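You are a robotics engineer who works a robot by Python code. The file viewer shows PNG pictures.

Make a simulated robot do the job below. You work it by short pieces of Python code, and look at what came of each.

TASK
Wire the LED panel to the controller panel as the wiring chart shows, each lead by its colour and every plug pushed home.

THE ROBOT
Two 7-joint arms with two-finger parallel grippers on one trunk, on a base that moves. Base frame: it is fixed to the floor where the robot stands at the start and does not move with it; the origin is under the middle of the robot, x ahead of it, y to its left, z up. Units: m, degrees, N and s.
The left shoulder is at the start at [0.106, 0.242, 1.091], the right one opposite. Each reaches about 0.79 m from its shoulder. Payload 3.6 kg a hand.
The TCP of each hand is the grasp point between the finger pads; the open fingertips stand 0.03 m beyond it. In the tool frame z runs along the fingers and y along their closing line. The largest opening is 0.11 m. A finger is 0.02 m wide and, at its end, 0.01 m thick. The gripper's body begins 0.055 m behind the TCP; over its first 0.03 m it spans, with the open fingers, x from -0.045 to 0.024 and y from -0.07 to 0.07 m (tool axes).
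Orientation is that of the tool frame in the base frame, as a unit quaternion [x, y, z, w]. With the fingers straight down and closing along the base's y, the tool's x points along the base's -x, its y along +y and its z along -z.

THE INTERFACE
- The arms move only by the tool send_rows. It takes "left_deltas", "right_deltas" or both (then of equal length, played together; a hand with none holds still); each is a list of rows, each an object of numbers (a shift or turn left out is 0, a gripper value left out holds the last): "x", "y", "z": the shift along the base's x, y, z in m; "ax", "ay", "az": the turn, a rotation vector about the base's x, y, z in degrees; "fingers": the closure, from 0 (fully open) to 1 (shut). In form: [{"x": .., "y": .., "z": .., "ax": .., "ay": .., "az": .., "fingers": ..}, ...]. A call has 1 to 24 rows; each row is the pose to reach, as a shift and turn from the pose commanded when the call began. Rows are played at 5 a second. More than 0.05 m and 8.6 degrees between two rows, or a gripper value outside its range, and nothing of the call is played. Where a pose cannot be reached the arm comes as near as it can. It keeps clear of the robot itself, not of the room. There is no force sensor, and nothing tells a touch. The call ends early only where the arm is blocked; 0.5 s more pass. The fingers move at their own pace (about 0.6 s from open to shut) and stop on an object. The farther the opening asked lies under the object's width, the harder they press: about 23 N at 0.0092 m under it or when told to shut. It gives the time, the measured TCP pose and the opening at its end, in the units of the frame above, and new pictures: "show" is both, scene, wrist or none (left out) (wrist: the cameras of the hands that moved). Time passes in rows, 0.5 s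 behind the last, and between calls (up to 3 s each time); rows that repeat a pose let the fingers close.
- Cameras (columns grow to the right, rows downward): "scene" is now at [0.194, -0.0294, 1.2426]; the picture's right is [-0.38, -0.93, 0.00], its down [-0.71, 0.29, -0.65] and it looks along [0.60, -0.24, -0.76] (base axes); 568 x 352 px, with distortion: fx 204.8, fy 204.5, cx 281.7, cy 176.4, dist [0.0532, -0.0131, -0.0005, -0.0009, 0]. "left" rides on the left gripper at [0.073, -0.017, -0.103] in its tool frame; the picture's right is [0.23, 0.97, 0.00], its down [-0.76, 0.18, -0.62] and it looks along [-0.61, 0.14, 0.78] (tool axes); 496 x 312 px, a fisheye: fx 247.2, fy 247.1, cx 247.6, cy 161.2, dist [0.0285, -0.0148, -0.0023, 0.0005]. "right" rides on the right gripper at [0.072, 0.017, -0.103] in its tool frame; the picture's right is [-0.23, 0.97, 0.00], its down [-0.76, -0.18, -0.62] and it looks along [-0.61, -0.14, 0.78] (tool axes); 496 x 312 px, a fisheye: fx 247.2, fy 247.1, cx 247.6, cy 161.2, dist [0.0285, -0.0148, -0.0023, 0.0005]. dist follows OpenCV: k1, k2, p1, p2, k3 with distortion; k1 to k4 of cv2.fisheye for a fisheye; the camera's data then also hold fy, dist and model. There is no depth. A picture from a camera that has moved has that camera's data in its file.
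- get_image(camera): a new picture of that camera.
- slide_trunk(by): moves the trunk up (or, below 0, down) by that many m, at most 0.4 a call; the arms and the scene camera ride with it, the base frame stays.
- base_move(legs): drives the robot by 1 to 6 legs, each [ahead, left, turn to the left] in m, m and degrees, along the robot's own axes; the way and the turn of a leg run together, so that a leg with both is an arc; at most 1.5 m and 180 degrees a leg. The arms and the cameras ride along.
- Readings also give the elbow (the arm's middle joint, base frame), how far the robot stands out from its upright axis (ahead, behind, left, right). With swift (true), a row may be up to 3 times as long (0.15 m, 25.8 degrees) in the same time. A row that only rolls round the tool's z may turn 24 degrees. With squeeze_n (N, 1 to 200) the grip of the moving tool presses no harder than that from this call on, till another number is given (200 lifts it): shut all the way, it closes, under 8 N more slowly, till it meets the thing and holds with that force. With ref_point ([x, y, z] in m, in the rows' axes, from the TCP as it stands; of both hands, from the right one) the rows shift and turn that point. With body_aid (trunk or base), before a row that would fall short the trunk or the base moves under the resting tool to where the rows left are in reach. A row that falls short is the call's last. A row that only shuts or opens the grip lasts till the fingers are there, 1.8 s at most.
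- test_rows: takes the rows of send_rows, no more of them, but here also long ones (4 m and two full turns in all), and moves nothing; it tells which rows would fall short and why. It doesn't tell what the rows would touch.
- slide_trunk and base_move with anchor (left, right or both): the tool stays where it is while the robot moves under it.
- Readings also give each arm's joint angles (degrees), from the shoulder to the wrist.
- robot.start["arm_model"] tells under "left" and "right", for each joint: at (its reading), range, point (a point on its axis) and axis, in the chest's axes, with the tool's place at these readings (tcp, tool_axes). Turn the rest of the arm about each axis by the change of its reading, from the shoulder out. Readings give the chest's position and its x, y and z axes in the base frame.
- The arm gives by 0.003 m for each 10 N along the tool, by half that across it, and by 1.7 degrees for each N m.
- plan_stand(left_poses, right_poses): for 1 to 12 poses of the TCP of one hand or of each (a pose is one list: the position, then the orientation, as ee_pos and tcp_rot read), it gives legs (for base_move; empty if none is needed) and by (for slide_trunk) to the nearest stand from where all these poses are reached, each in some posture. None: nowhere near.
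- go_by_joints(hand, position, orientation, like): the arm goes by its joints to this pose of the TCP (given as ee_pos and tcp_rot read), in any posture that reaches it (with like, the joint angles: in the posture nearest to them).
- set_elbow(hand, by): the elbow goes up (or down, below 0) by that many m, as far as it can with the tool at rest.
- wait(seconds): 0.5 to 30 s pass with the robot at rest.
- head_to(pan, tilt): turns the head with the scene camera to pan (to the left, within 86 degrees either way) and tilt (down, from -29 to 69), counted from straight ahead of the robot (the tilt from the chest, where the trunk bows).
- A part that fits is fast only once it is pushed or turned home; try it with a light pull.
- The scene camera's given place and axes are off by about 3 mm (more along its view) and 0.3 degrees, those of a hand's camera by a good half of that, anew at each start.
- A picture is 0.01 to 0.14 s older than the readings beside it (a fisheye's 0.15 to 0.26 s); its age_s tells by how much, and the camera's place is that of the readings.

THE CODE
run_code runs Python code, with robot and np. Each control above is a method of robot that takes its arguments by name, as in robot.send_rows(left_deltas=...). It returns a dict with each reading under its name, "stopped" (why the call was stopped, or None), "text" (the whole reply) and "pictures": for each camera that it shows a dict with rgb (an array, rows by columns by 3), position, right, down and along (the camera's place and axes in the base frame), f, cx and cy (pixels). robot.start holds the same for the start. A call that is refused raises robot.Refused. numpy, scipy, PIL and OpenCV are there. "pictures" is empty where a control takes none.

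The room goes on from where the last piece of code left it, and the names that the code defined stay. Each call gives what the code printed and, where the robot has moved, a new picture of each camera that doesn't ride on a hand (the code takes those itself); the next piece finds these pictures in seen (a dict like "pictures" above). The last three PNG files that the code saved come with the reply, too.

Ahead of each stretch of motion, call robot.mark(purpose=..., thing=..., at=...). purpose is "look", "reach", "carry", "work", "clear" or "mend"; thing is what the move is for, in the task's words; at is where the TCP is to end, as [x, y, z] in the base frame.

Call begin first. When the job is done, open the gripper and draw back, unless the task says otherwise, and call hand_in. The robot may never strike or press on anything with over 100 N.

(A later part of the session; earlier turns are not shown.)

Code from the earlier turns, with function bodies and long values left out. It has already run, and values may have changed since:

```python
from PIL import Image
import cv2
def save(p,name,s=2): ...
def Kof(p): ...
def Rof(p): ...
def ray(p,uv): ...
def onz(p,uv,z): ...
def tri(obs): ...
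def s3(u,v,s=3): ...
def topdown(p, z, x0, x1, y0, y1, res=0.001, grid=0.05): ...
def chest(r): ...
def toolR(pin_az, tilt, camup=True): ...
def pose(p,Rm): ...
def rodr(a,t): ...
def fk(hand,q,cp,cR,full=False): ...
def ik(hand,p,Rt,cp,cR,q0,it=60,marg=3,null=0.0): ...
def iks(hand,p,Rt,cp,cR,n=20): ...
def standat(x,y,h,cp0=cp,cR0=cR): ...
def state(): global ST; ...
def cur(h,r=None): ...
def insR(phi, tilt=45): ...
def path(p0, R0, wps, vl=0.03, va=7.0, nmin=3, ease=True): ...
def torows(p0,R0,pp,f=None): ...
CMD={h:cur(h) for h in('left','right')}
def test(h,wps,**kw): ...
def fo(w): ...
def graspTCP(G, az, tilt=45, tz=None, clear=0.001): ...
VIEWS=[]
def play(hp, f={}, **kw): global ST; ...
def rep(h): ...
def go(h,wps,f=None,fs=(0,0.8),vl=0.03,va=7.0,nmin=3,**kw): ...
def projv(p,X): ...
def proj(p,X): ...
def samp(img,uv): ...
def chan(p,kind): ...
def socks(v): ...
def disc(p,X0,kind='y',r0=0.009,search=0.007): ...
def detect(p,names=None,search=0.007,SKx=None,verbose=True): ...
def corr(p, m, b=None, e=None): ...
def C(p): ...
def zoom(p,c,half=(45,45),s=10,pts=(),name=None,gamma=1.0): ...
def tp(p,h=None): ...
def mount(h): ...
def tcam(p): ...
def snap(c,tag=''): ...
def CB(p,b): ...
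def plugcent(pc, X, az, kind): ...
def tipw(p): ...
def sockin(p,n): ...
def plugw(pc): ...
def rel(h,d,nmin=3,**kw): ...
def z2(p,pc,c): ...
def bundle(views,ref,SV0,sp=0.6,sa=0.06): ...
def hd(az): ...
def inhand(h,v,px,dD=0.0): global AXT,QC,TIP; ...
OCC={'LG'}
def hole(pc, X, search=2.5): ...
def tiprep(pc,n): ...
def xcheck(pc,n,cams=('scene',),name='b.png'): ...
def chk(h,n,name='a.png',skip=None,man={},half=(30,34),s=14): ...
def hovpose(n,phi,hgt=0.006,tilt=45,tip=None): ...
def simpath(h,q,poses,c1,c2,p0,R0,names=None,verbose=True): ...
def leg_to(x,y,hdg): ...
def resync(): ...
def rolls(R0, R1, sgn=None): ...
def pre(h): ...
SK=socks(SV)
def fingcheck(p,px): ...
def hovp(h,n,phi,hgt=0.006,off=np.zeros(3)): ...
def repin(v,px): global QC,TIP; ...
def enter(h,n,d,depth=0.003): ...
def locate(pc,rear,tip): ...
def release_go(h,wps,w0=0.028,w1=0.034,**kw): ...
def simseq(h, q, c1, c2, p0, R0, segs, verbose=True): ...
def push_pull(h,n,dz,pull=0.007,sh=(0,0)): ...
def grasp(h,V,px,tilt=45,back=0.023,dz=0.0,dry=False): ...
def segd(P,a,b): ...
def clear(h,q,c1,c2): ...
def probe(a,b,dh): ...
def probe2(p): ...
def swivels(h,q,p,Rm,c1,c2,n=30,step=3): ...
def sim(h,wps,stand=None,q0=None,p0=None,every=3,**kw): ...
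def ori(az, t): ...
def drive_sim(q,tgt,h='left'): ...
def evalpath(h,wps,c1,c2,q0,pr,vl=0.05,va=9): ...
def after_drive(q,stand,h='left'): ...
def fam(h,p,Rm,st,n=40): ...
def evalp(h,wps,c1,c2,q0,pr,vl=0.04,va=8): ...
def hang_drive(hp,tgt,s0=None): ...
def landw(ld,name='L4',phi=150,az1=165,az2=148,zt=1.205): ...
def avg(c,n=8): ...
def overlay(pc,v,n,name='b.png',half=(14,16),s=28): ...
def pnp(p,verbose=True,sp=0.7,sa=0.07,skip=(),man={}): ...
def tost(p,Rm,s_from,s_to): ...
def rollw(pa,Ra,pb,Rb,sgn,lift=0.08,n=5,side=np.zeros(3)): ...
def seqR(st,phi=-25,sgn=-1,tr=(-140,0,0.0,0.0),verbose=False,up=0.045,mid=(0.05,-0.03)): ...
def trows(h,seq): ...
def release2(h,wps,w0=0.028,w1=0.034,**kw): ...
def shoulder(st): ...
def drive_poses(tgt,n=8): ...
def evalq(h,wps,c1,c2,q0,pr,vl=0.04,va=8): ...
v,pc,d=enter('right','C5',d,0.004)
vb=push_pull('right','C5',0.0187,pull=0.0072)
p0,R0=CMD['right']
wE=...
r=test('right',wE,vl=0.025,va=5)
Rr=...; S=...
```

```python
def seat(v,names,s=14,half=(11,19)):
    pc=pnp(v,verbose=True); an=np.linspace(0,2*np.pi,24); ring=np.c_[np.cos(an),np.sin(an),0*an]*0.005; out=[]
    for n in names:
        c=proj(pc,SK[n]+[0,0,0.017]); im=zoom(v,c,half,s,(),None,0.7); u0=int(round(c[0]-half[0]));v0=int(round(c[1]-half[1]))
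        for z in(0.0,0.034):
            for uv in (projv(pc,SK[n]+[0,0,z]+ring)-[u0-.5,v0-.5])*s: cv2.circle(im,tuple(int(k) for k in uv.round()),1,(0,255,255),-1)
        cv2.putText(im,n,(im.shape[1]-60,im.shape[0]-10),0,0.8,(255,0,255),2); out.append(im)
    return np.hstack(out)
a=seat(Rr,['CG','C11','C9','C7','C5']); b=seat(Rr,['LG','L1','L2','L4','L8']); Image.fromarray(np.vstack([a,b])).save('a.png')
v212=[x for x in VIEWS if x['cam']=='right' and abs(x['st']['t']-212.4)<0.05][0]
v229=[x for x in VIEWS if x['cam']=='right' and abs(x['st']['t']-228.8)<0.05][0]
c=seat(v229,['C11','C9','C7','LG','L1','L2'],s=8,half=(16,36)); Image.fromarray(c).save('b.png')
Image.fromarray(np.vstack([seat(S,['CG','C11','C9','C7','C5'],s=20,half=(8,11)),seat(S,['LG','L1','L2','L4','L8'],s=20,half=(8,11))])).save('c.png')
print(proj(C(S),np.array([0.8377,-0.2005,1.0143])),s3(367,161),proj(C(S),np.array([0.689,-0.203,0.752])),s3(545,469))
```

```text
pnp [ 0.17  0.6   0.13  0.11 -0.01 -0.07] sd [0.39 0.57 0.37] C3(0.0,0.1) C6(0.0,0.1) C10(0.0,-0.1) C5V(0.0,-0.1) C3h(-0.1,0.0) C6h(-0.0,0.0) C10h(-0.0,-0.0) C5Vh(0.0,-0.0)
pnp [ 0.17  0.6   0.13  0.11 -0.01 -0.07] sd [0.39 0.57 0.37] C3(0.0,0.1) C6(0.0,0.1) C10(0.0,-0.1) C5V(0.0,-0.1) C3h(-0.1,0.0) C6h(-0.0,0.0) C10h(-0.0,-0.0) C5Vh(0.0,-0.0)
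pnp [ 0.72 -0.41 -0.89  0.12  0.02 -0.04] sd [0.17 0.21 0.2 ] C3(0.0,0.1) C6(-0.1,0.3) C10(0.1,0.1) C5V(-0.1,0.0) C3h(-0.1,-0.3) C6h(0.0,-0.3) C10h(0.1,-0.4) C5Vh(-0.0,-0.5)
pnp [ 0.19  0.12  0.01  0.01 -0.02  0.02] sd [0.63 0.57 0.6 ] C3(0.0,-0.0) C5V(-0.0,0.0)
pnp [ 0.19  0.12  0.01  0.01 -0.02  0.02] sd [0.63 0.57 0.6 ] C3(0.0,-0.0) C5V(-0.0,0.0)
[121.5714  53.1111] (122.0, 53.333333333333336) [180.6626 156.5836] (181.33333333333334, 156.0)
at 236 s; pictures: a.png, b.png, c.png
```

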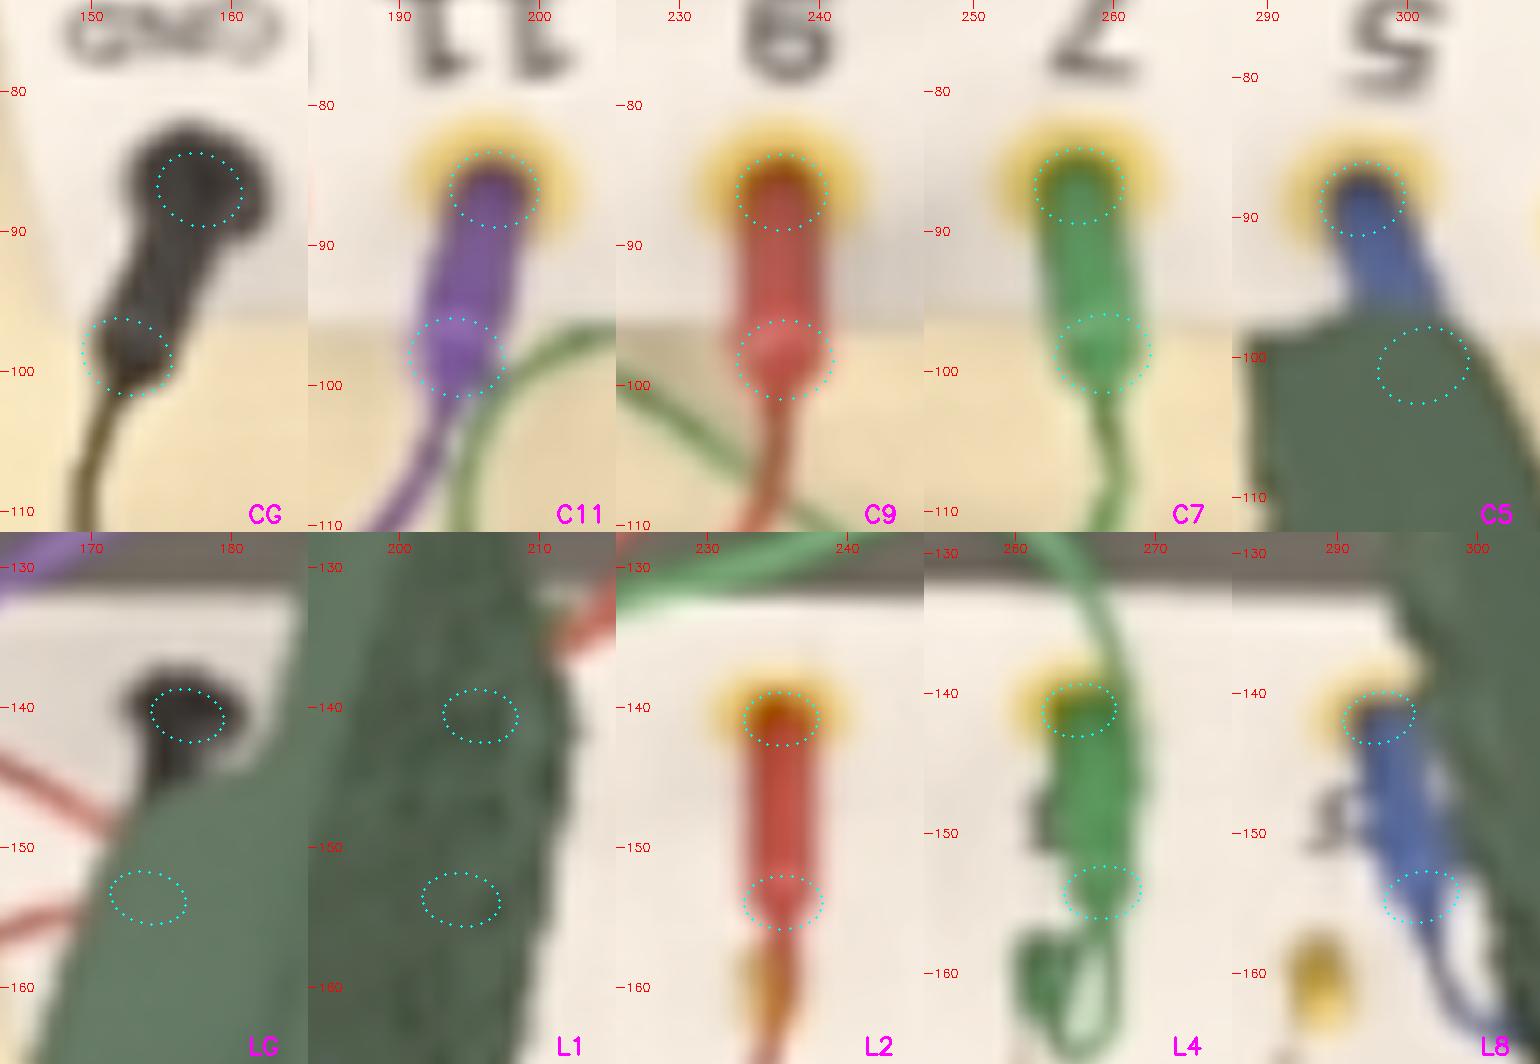

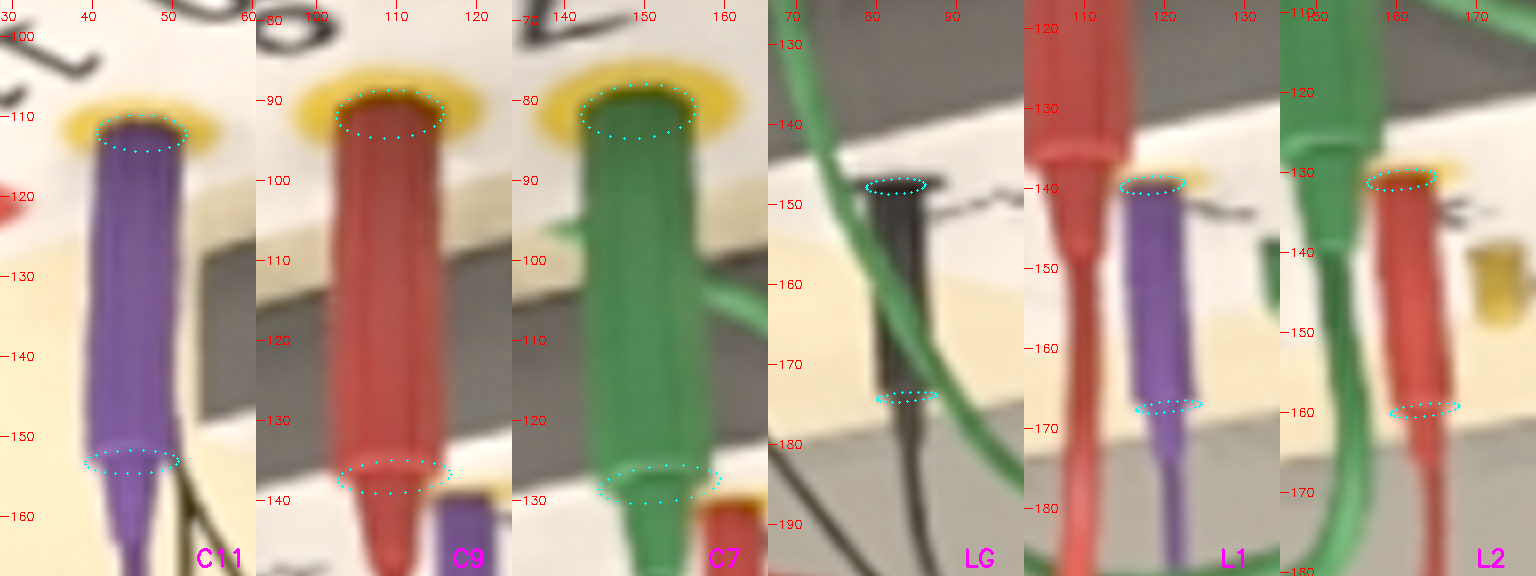

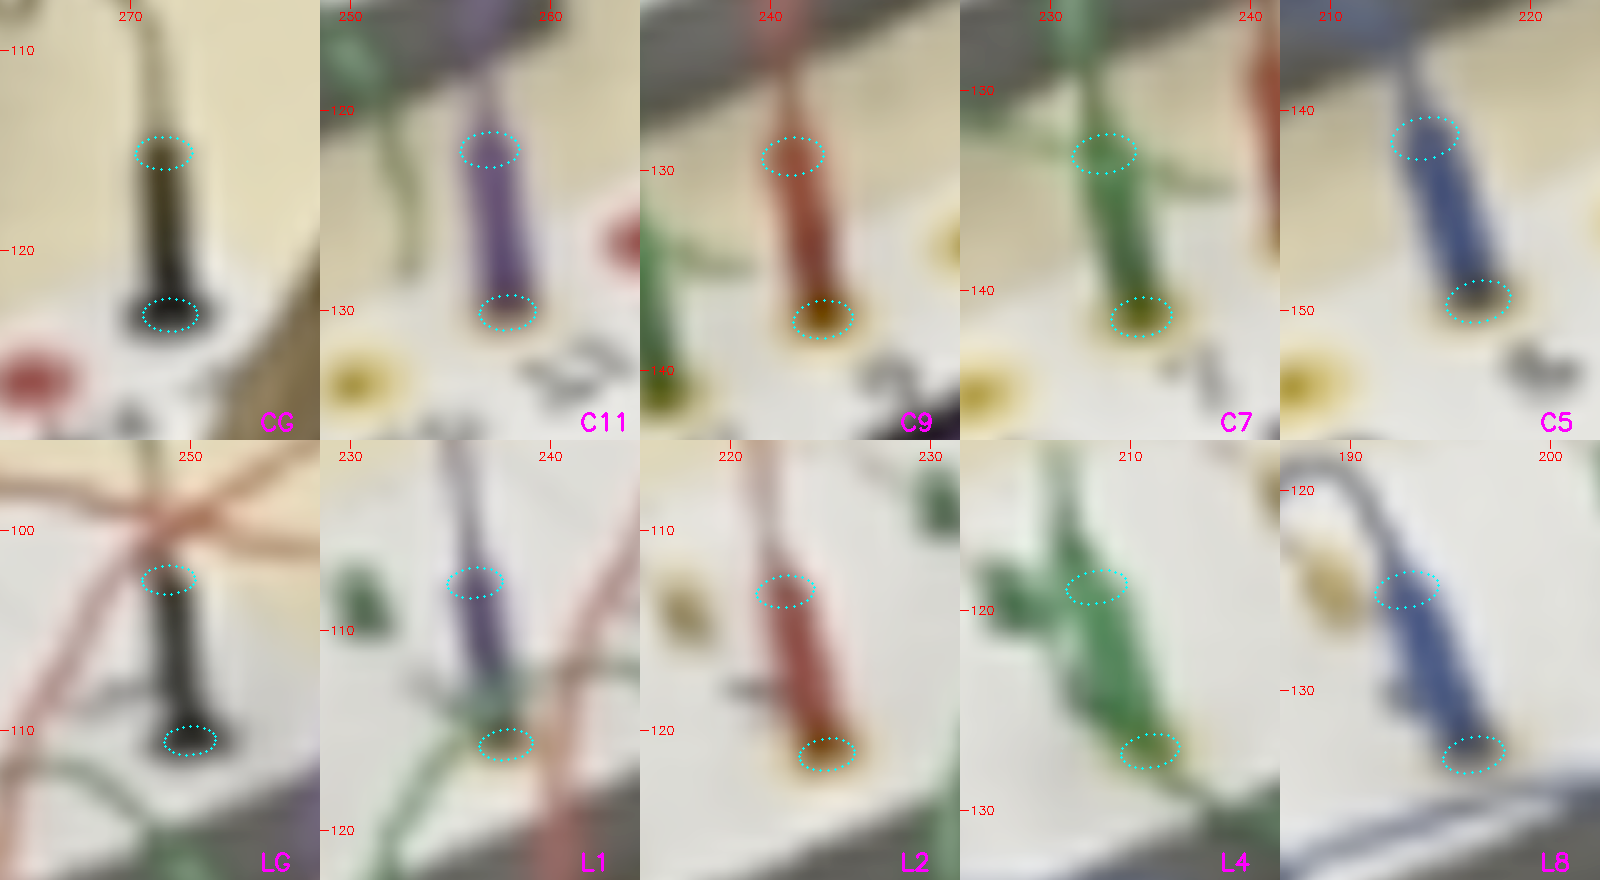

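```python
robot.mark(purpose="clear",thing="hands open and clear of the wired panels",at=[float(x) for x in CMD['right'][0]])
ST=robot.send_rows(left_deltas=[{'fingers':0.0}],right_deltas=[{'fingers':0.0}]); print(ST['stopped'],ST['left_opening'],ST['right_opening'],ST['left_ee_pos'],ST['right_ee_pos'])
Rr=avg('right',5); im=zoom(Rr,(250,115),(150,95),6,(),None,0.9); Image.fromarray(im[::-1,::-1]).save('a.png')
```

```text
None 0.11 0.1098 [0.0196, 0.2429, 0.9505] [0.5106, -0.4119, 1.0293]
at 237 s; pictures: scene, a.png
```

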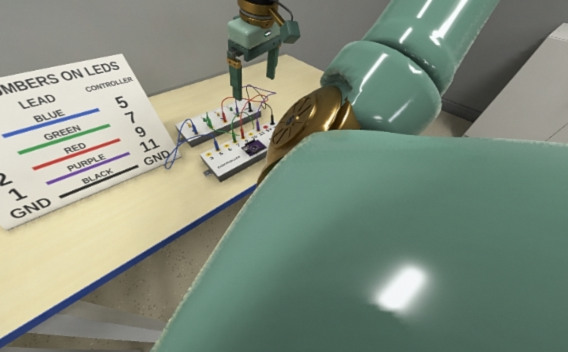

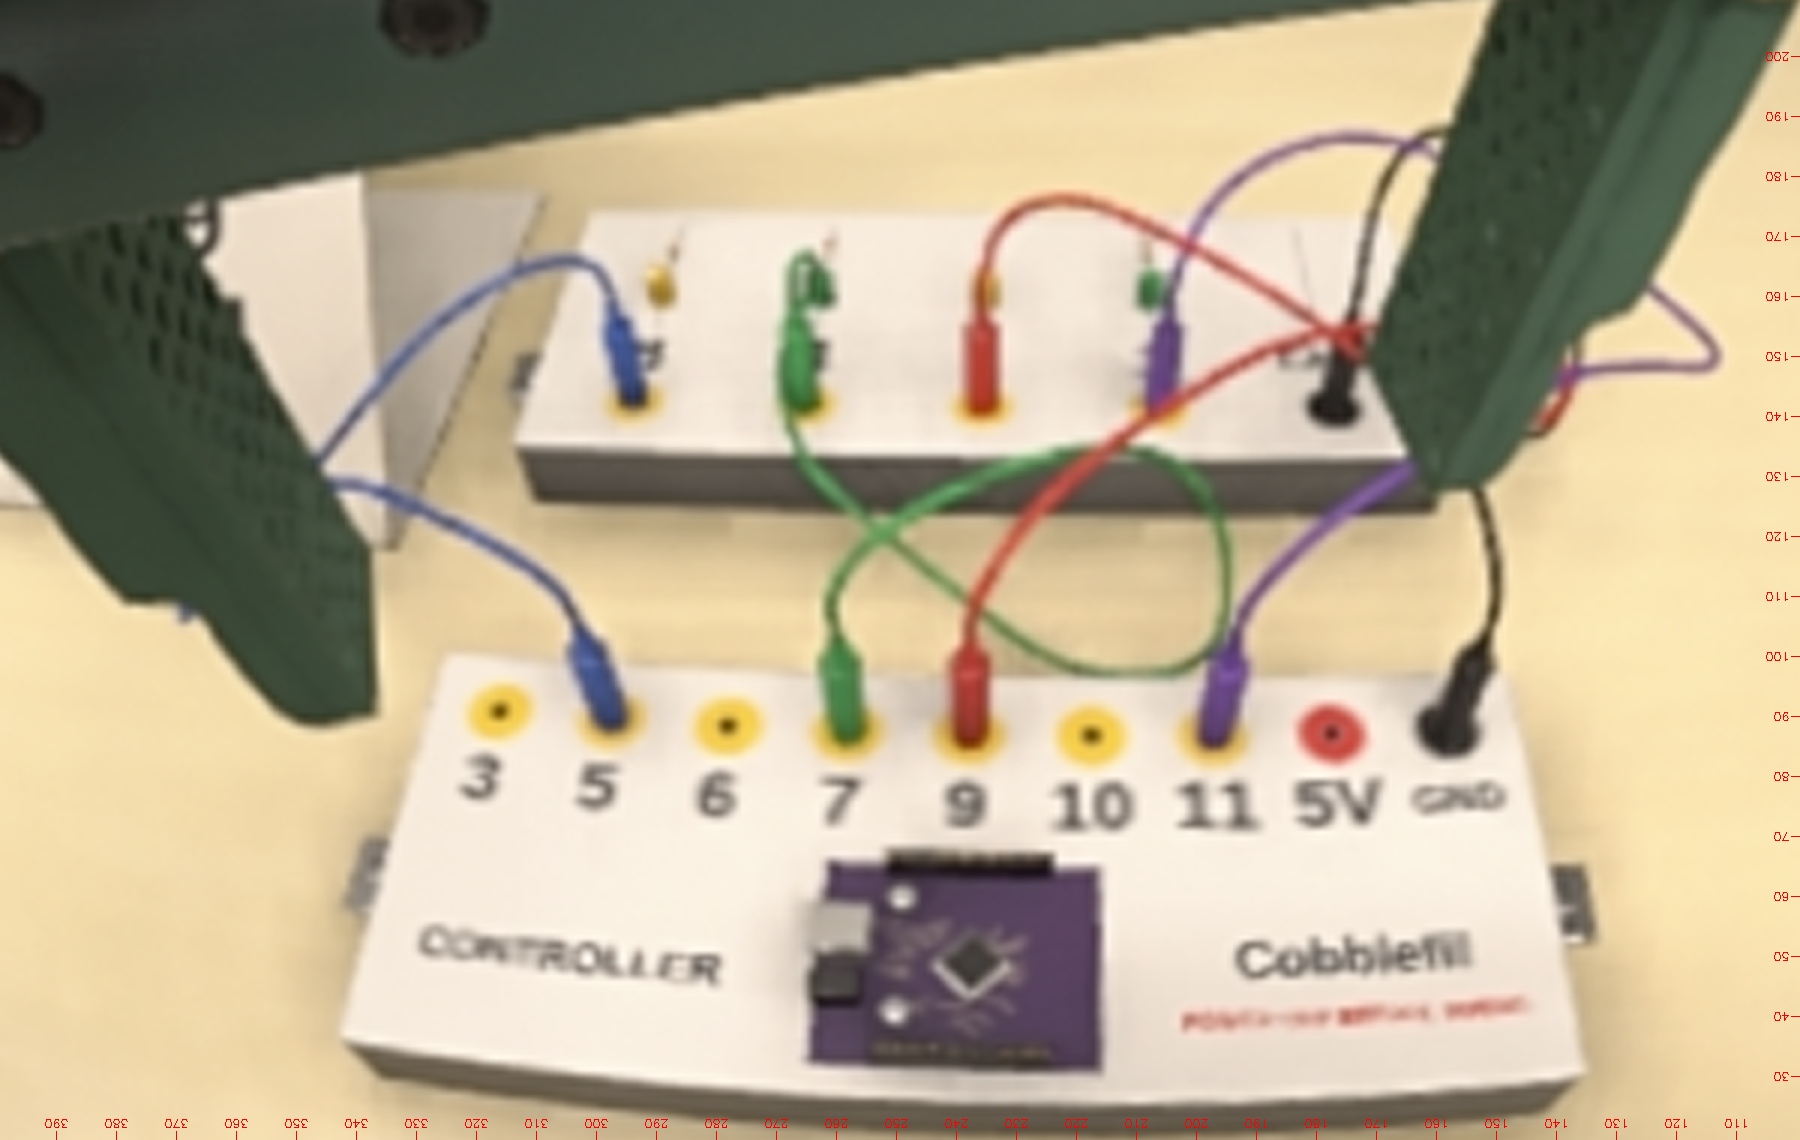

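Request:
hand_in()

```text
Handed in.
```

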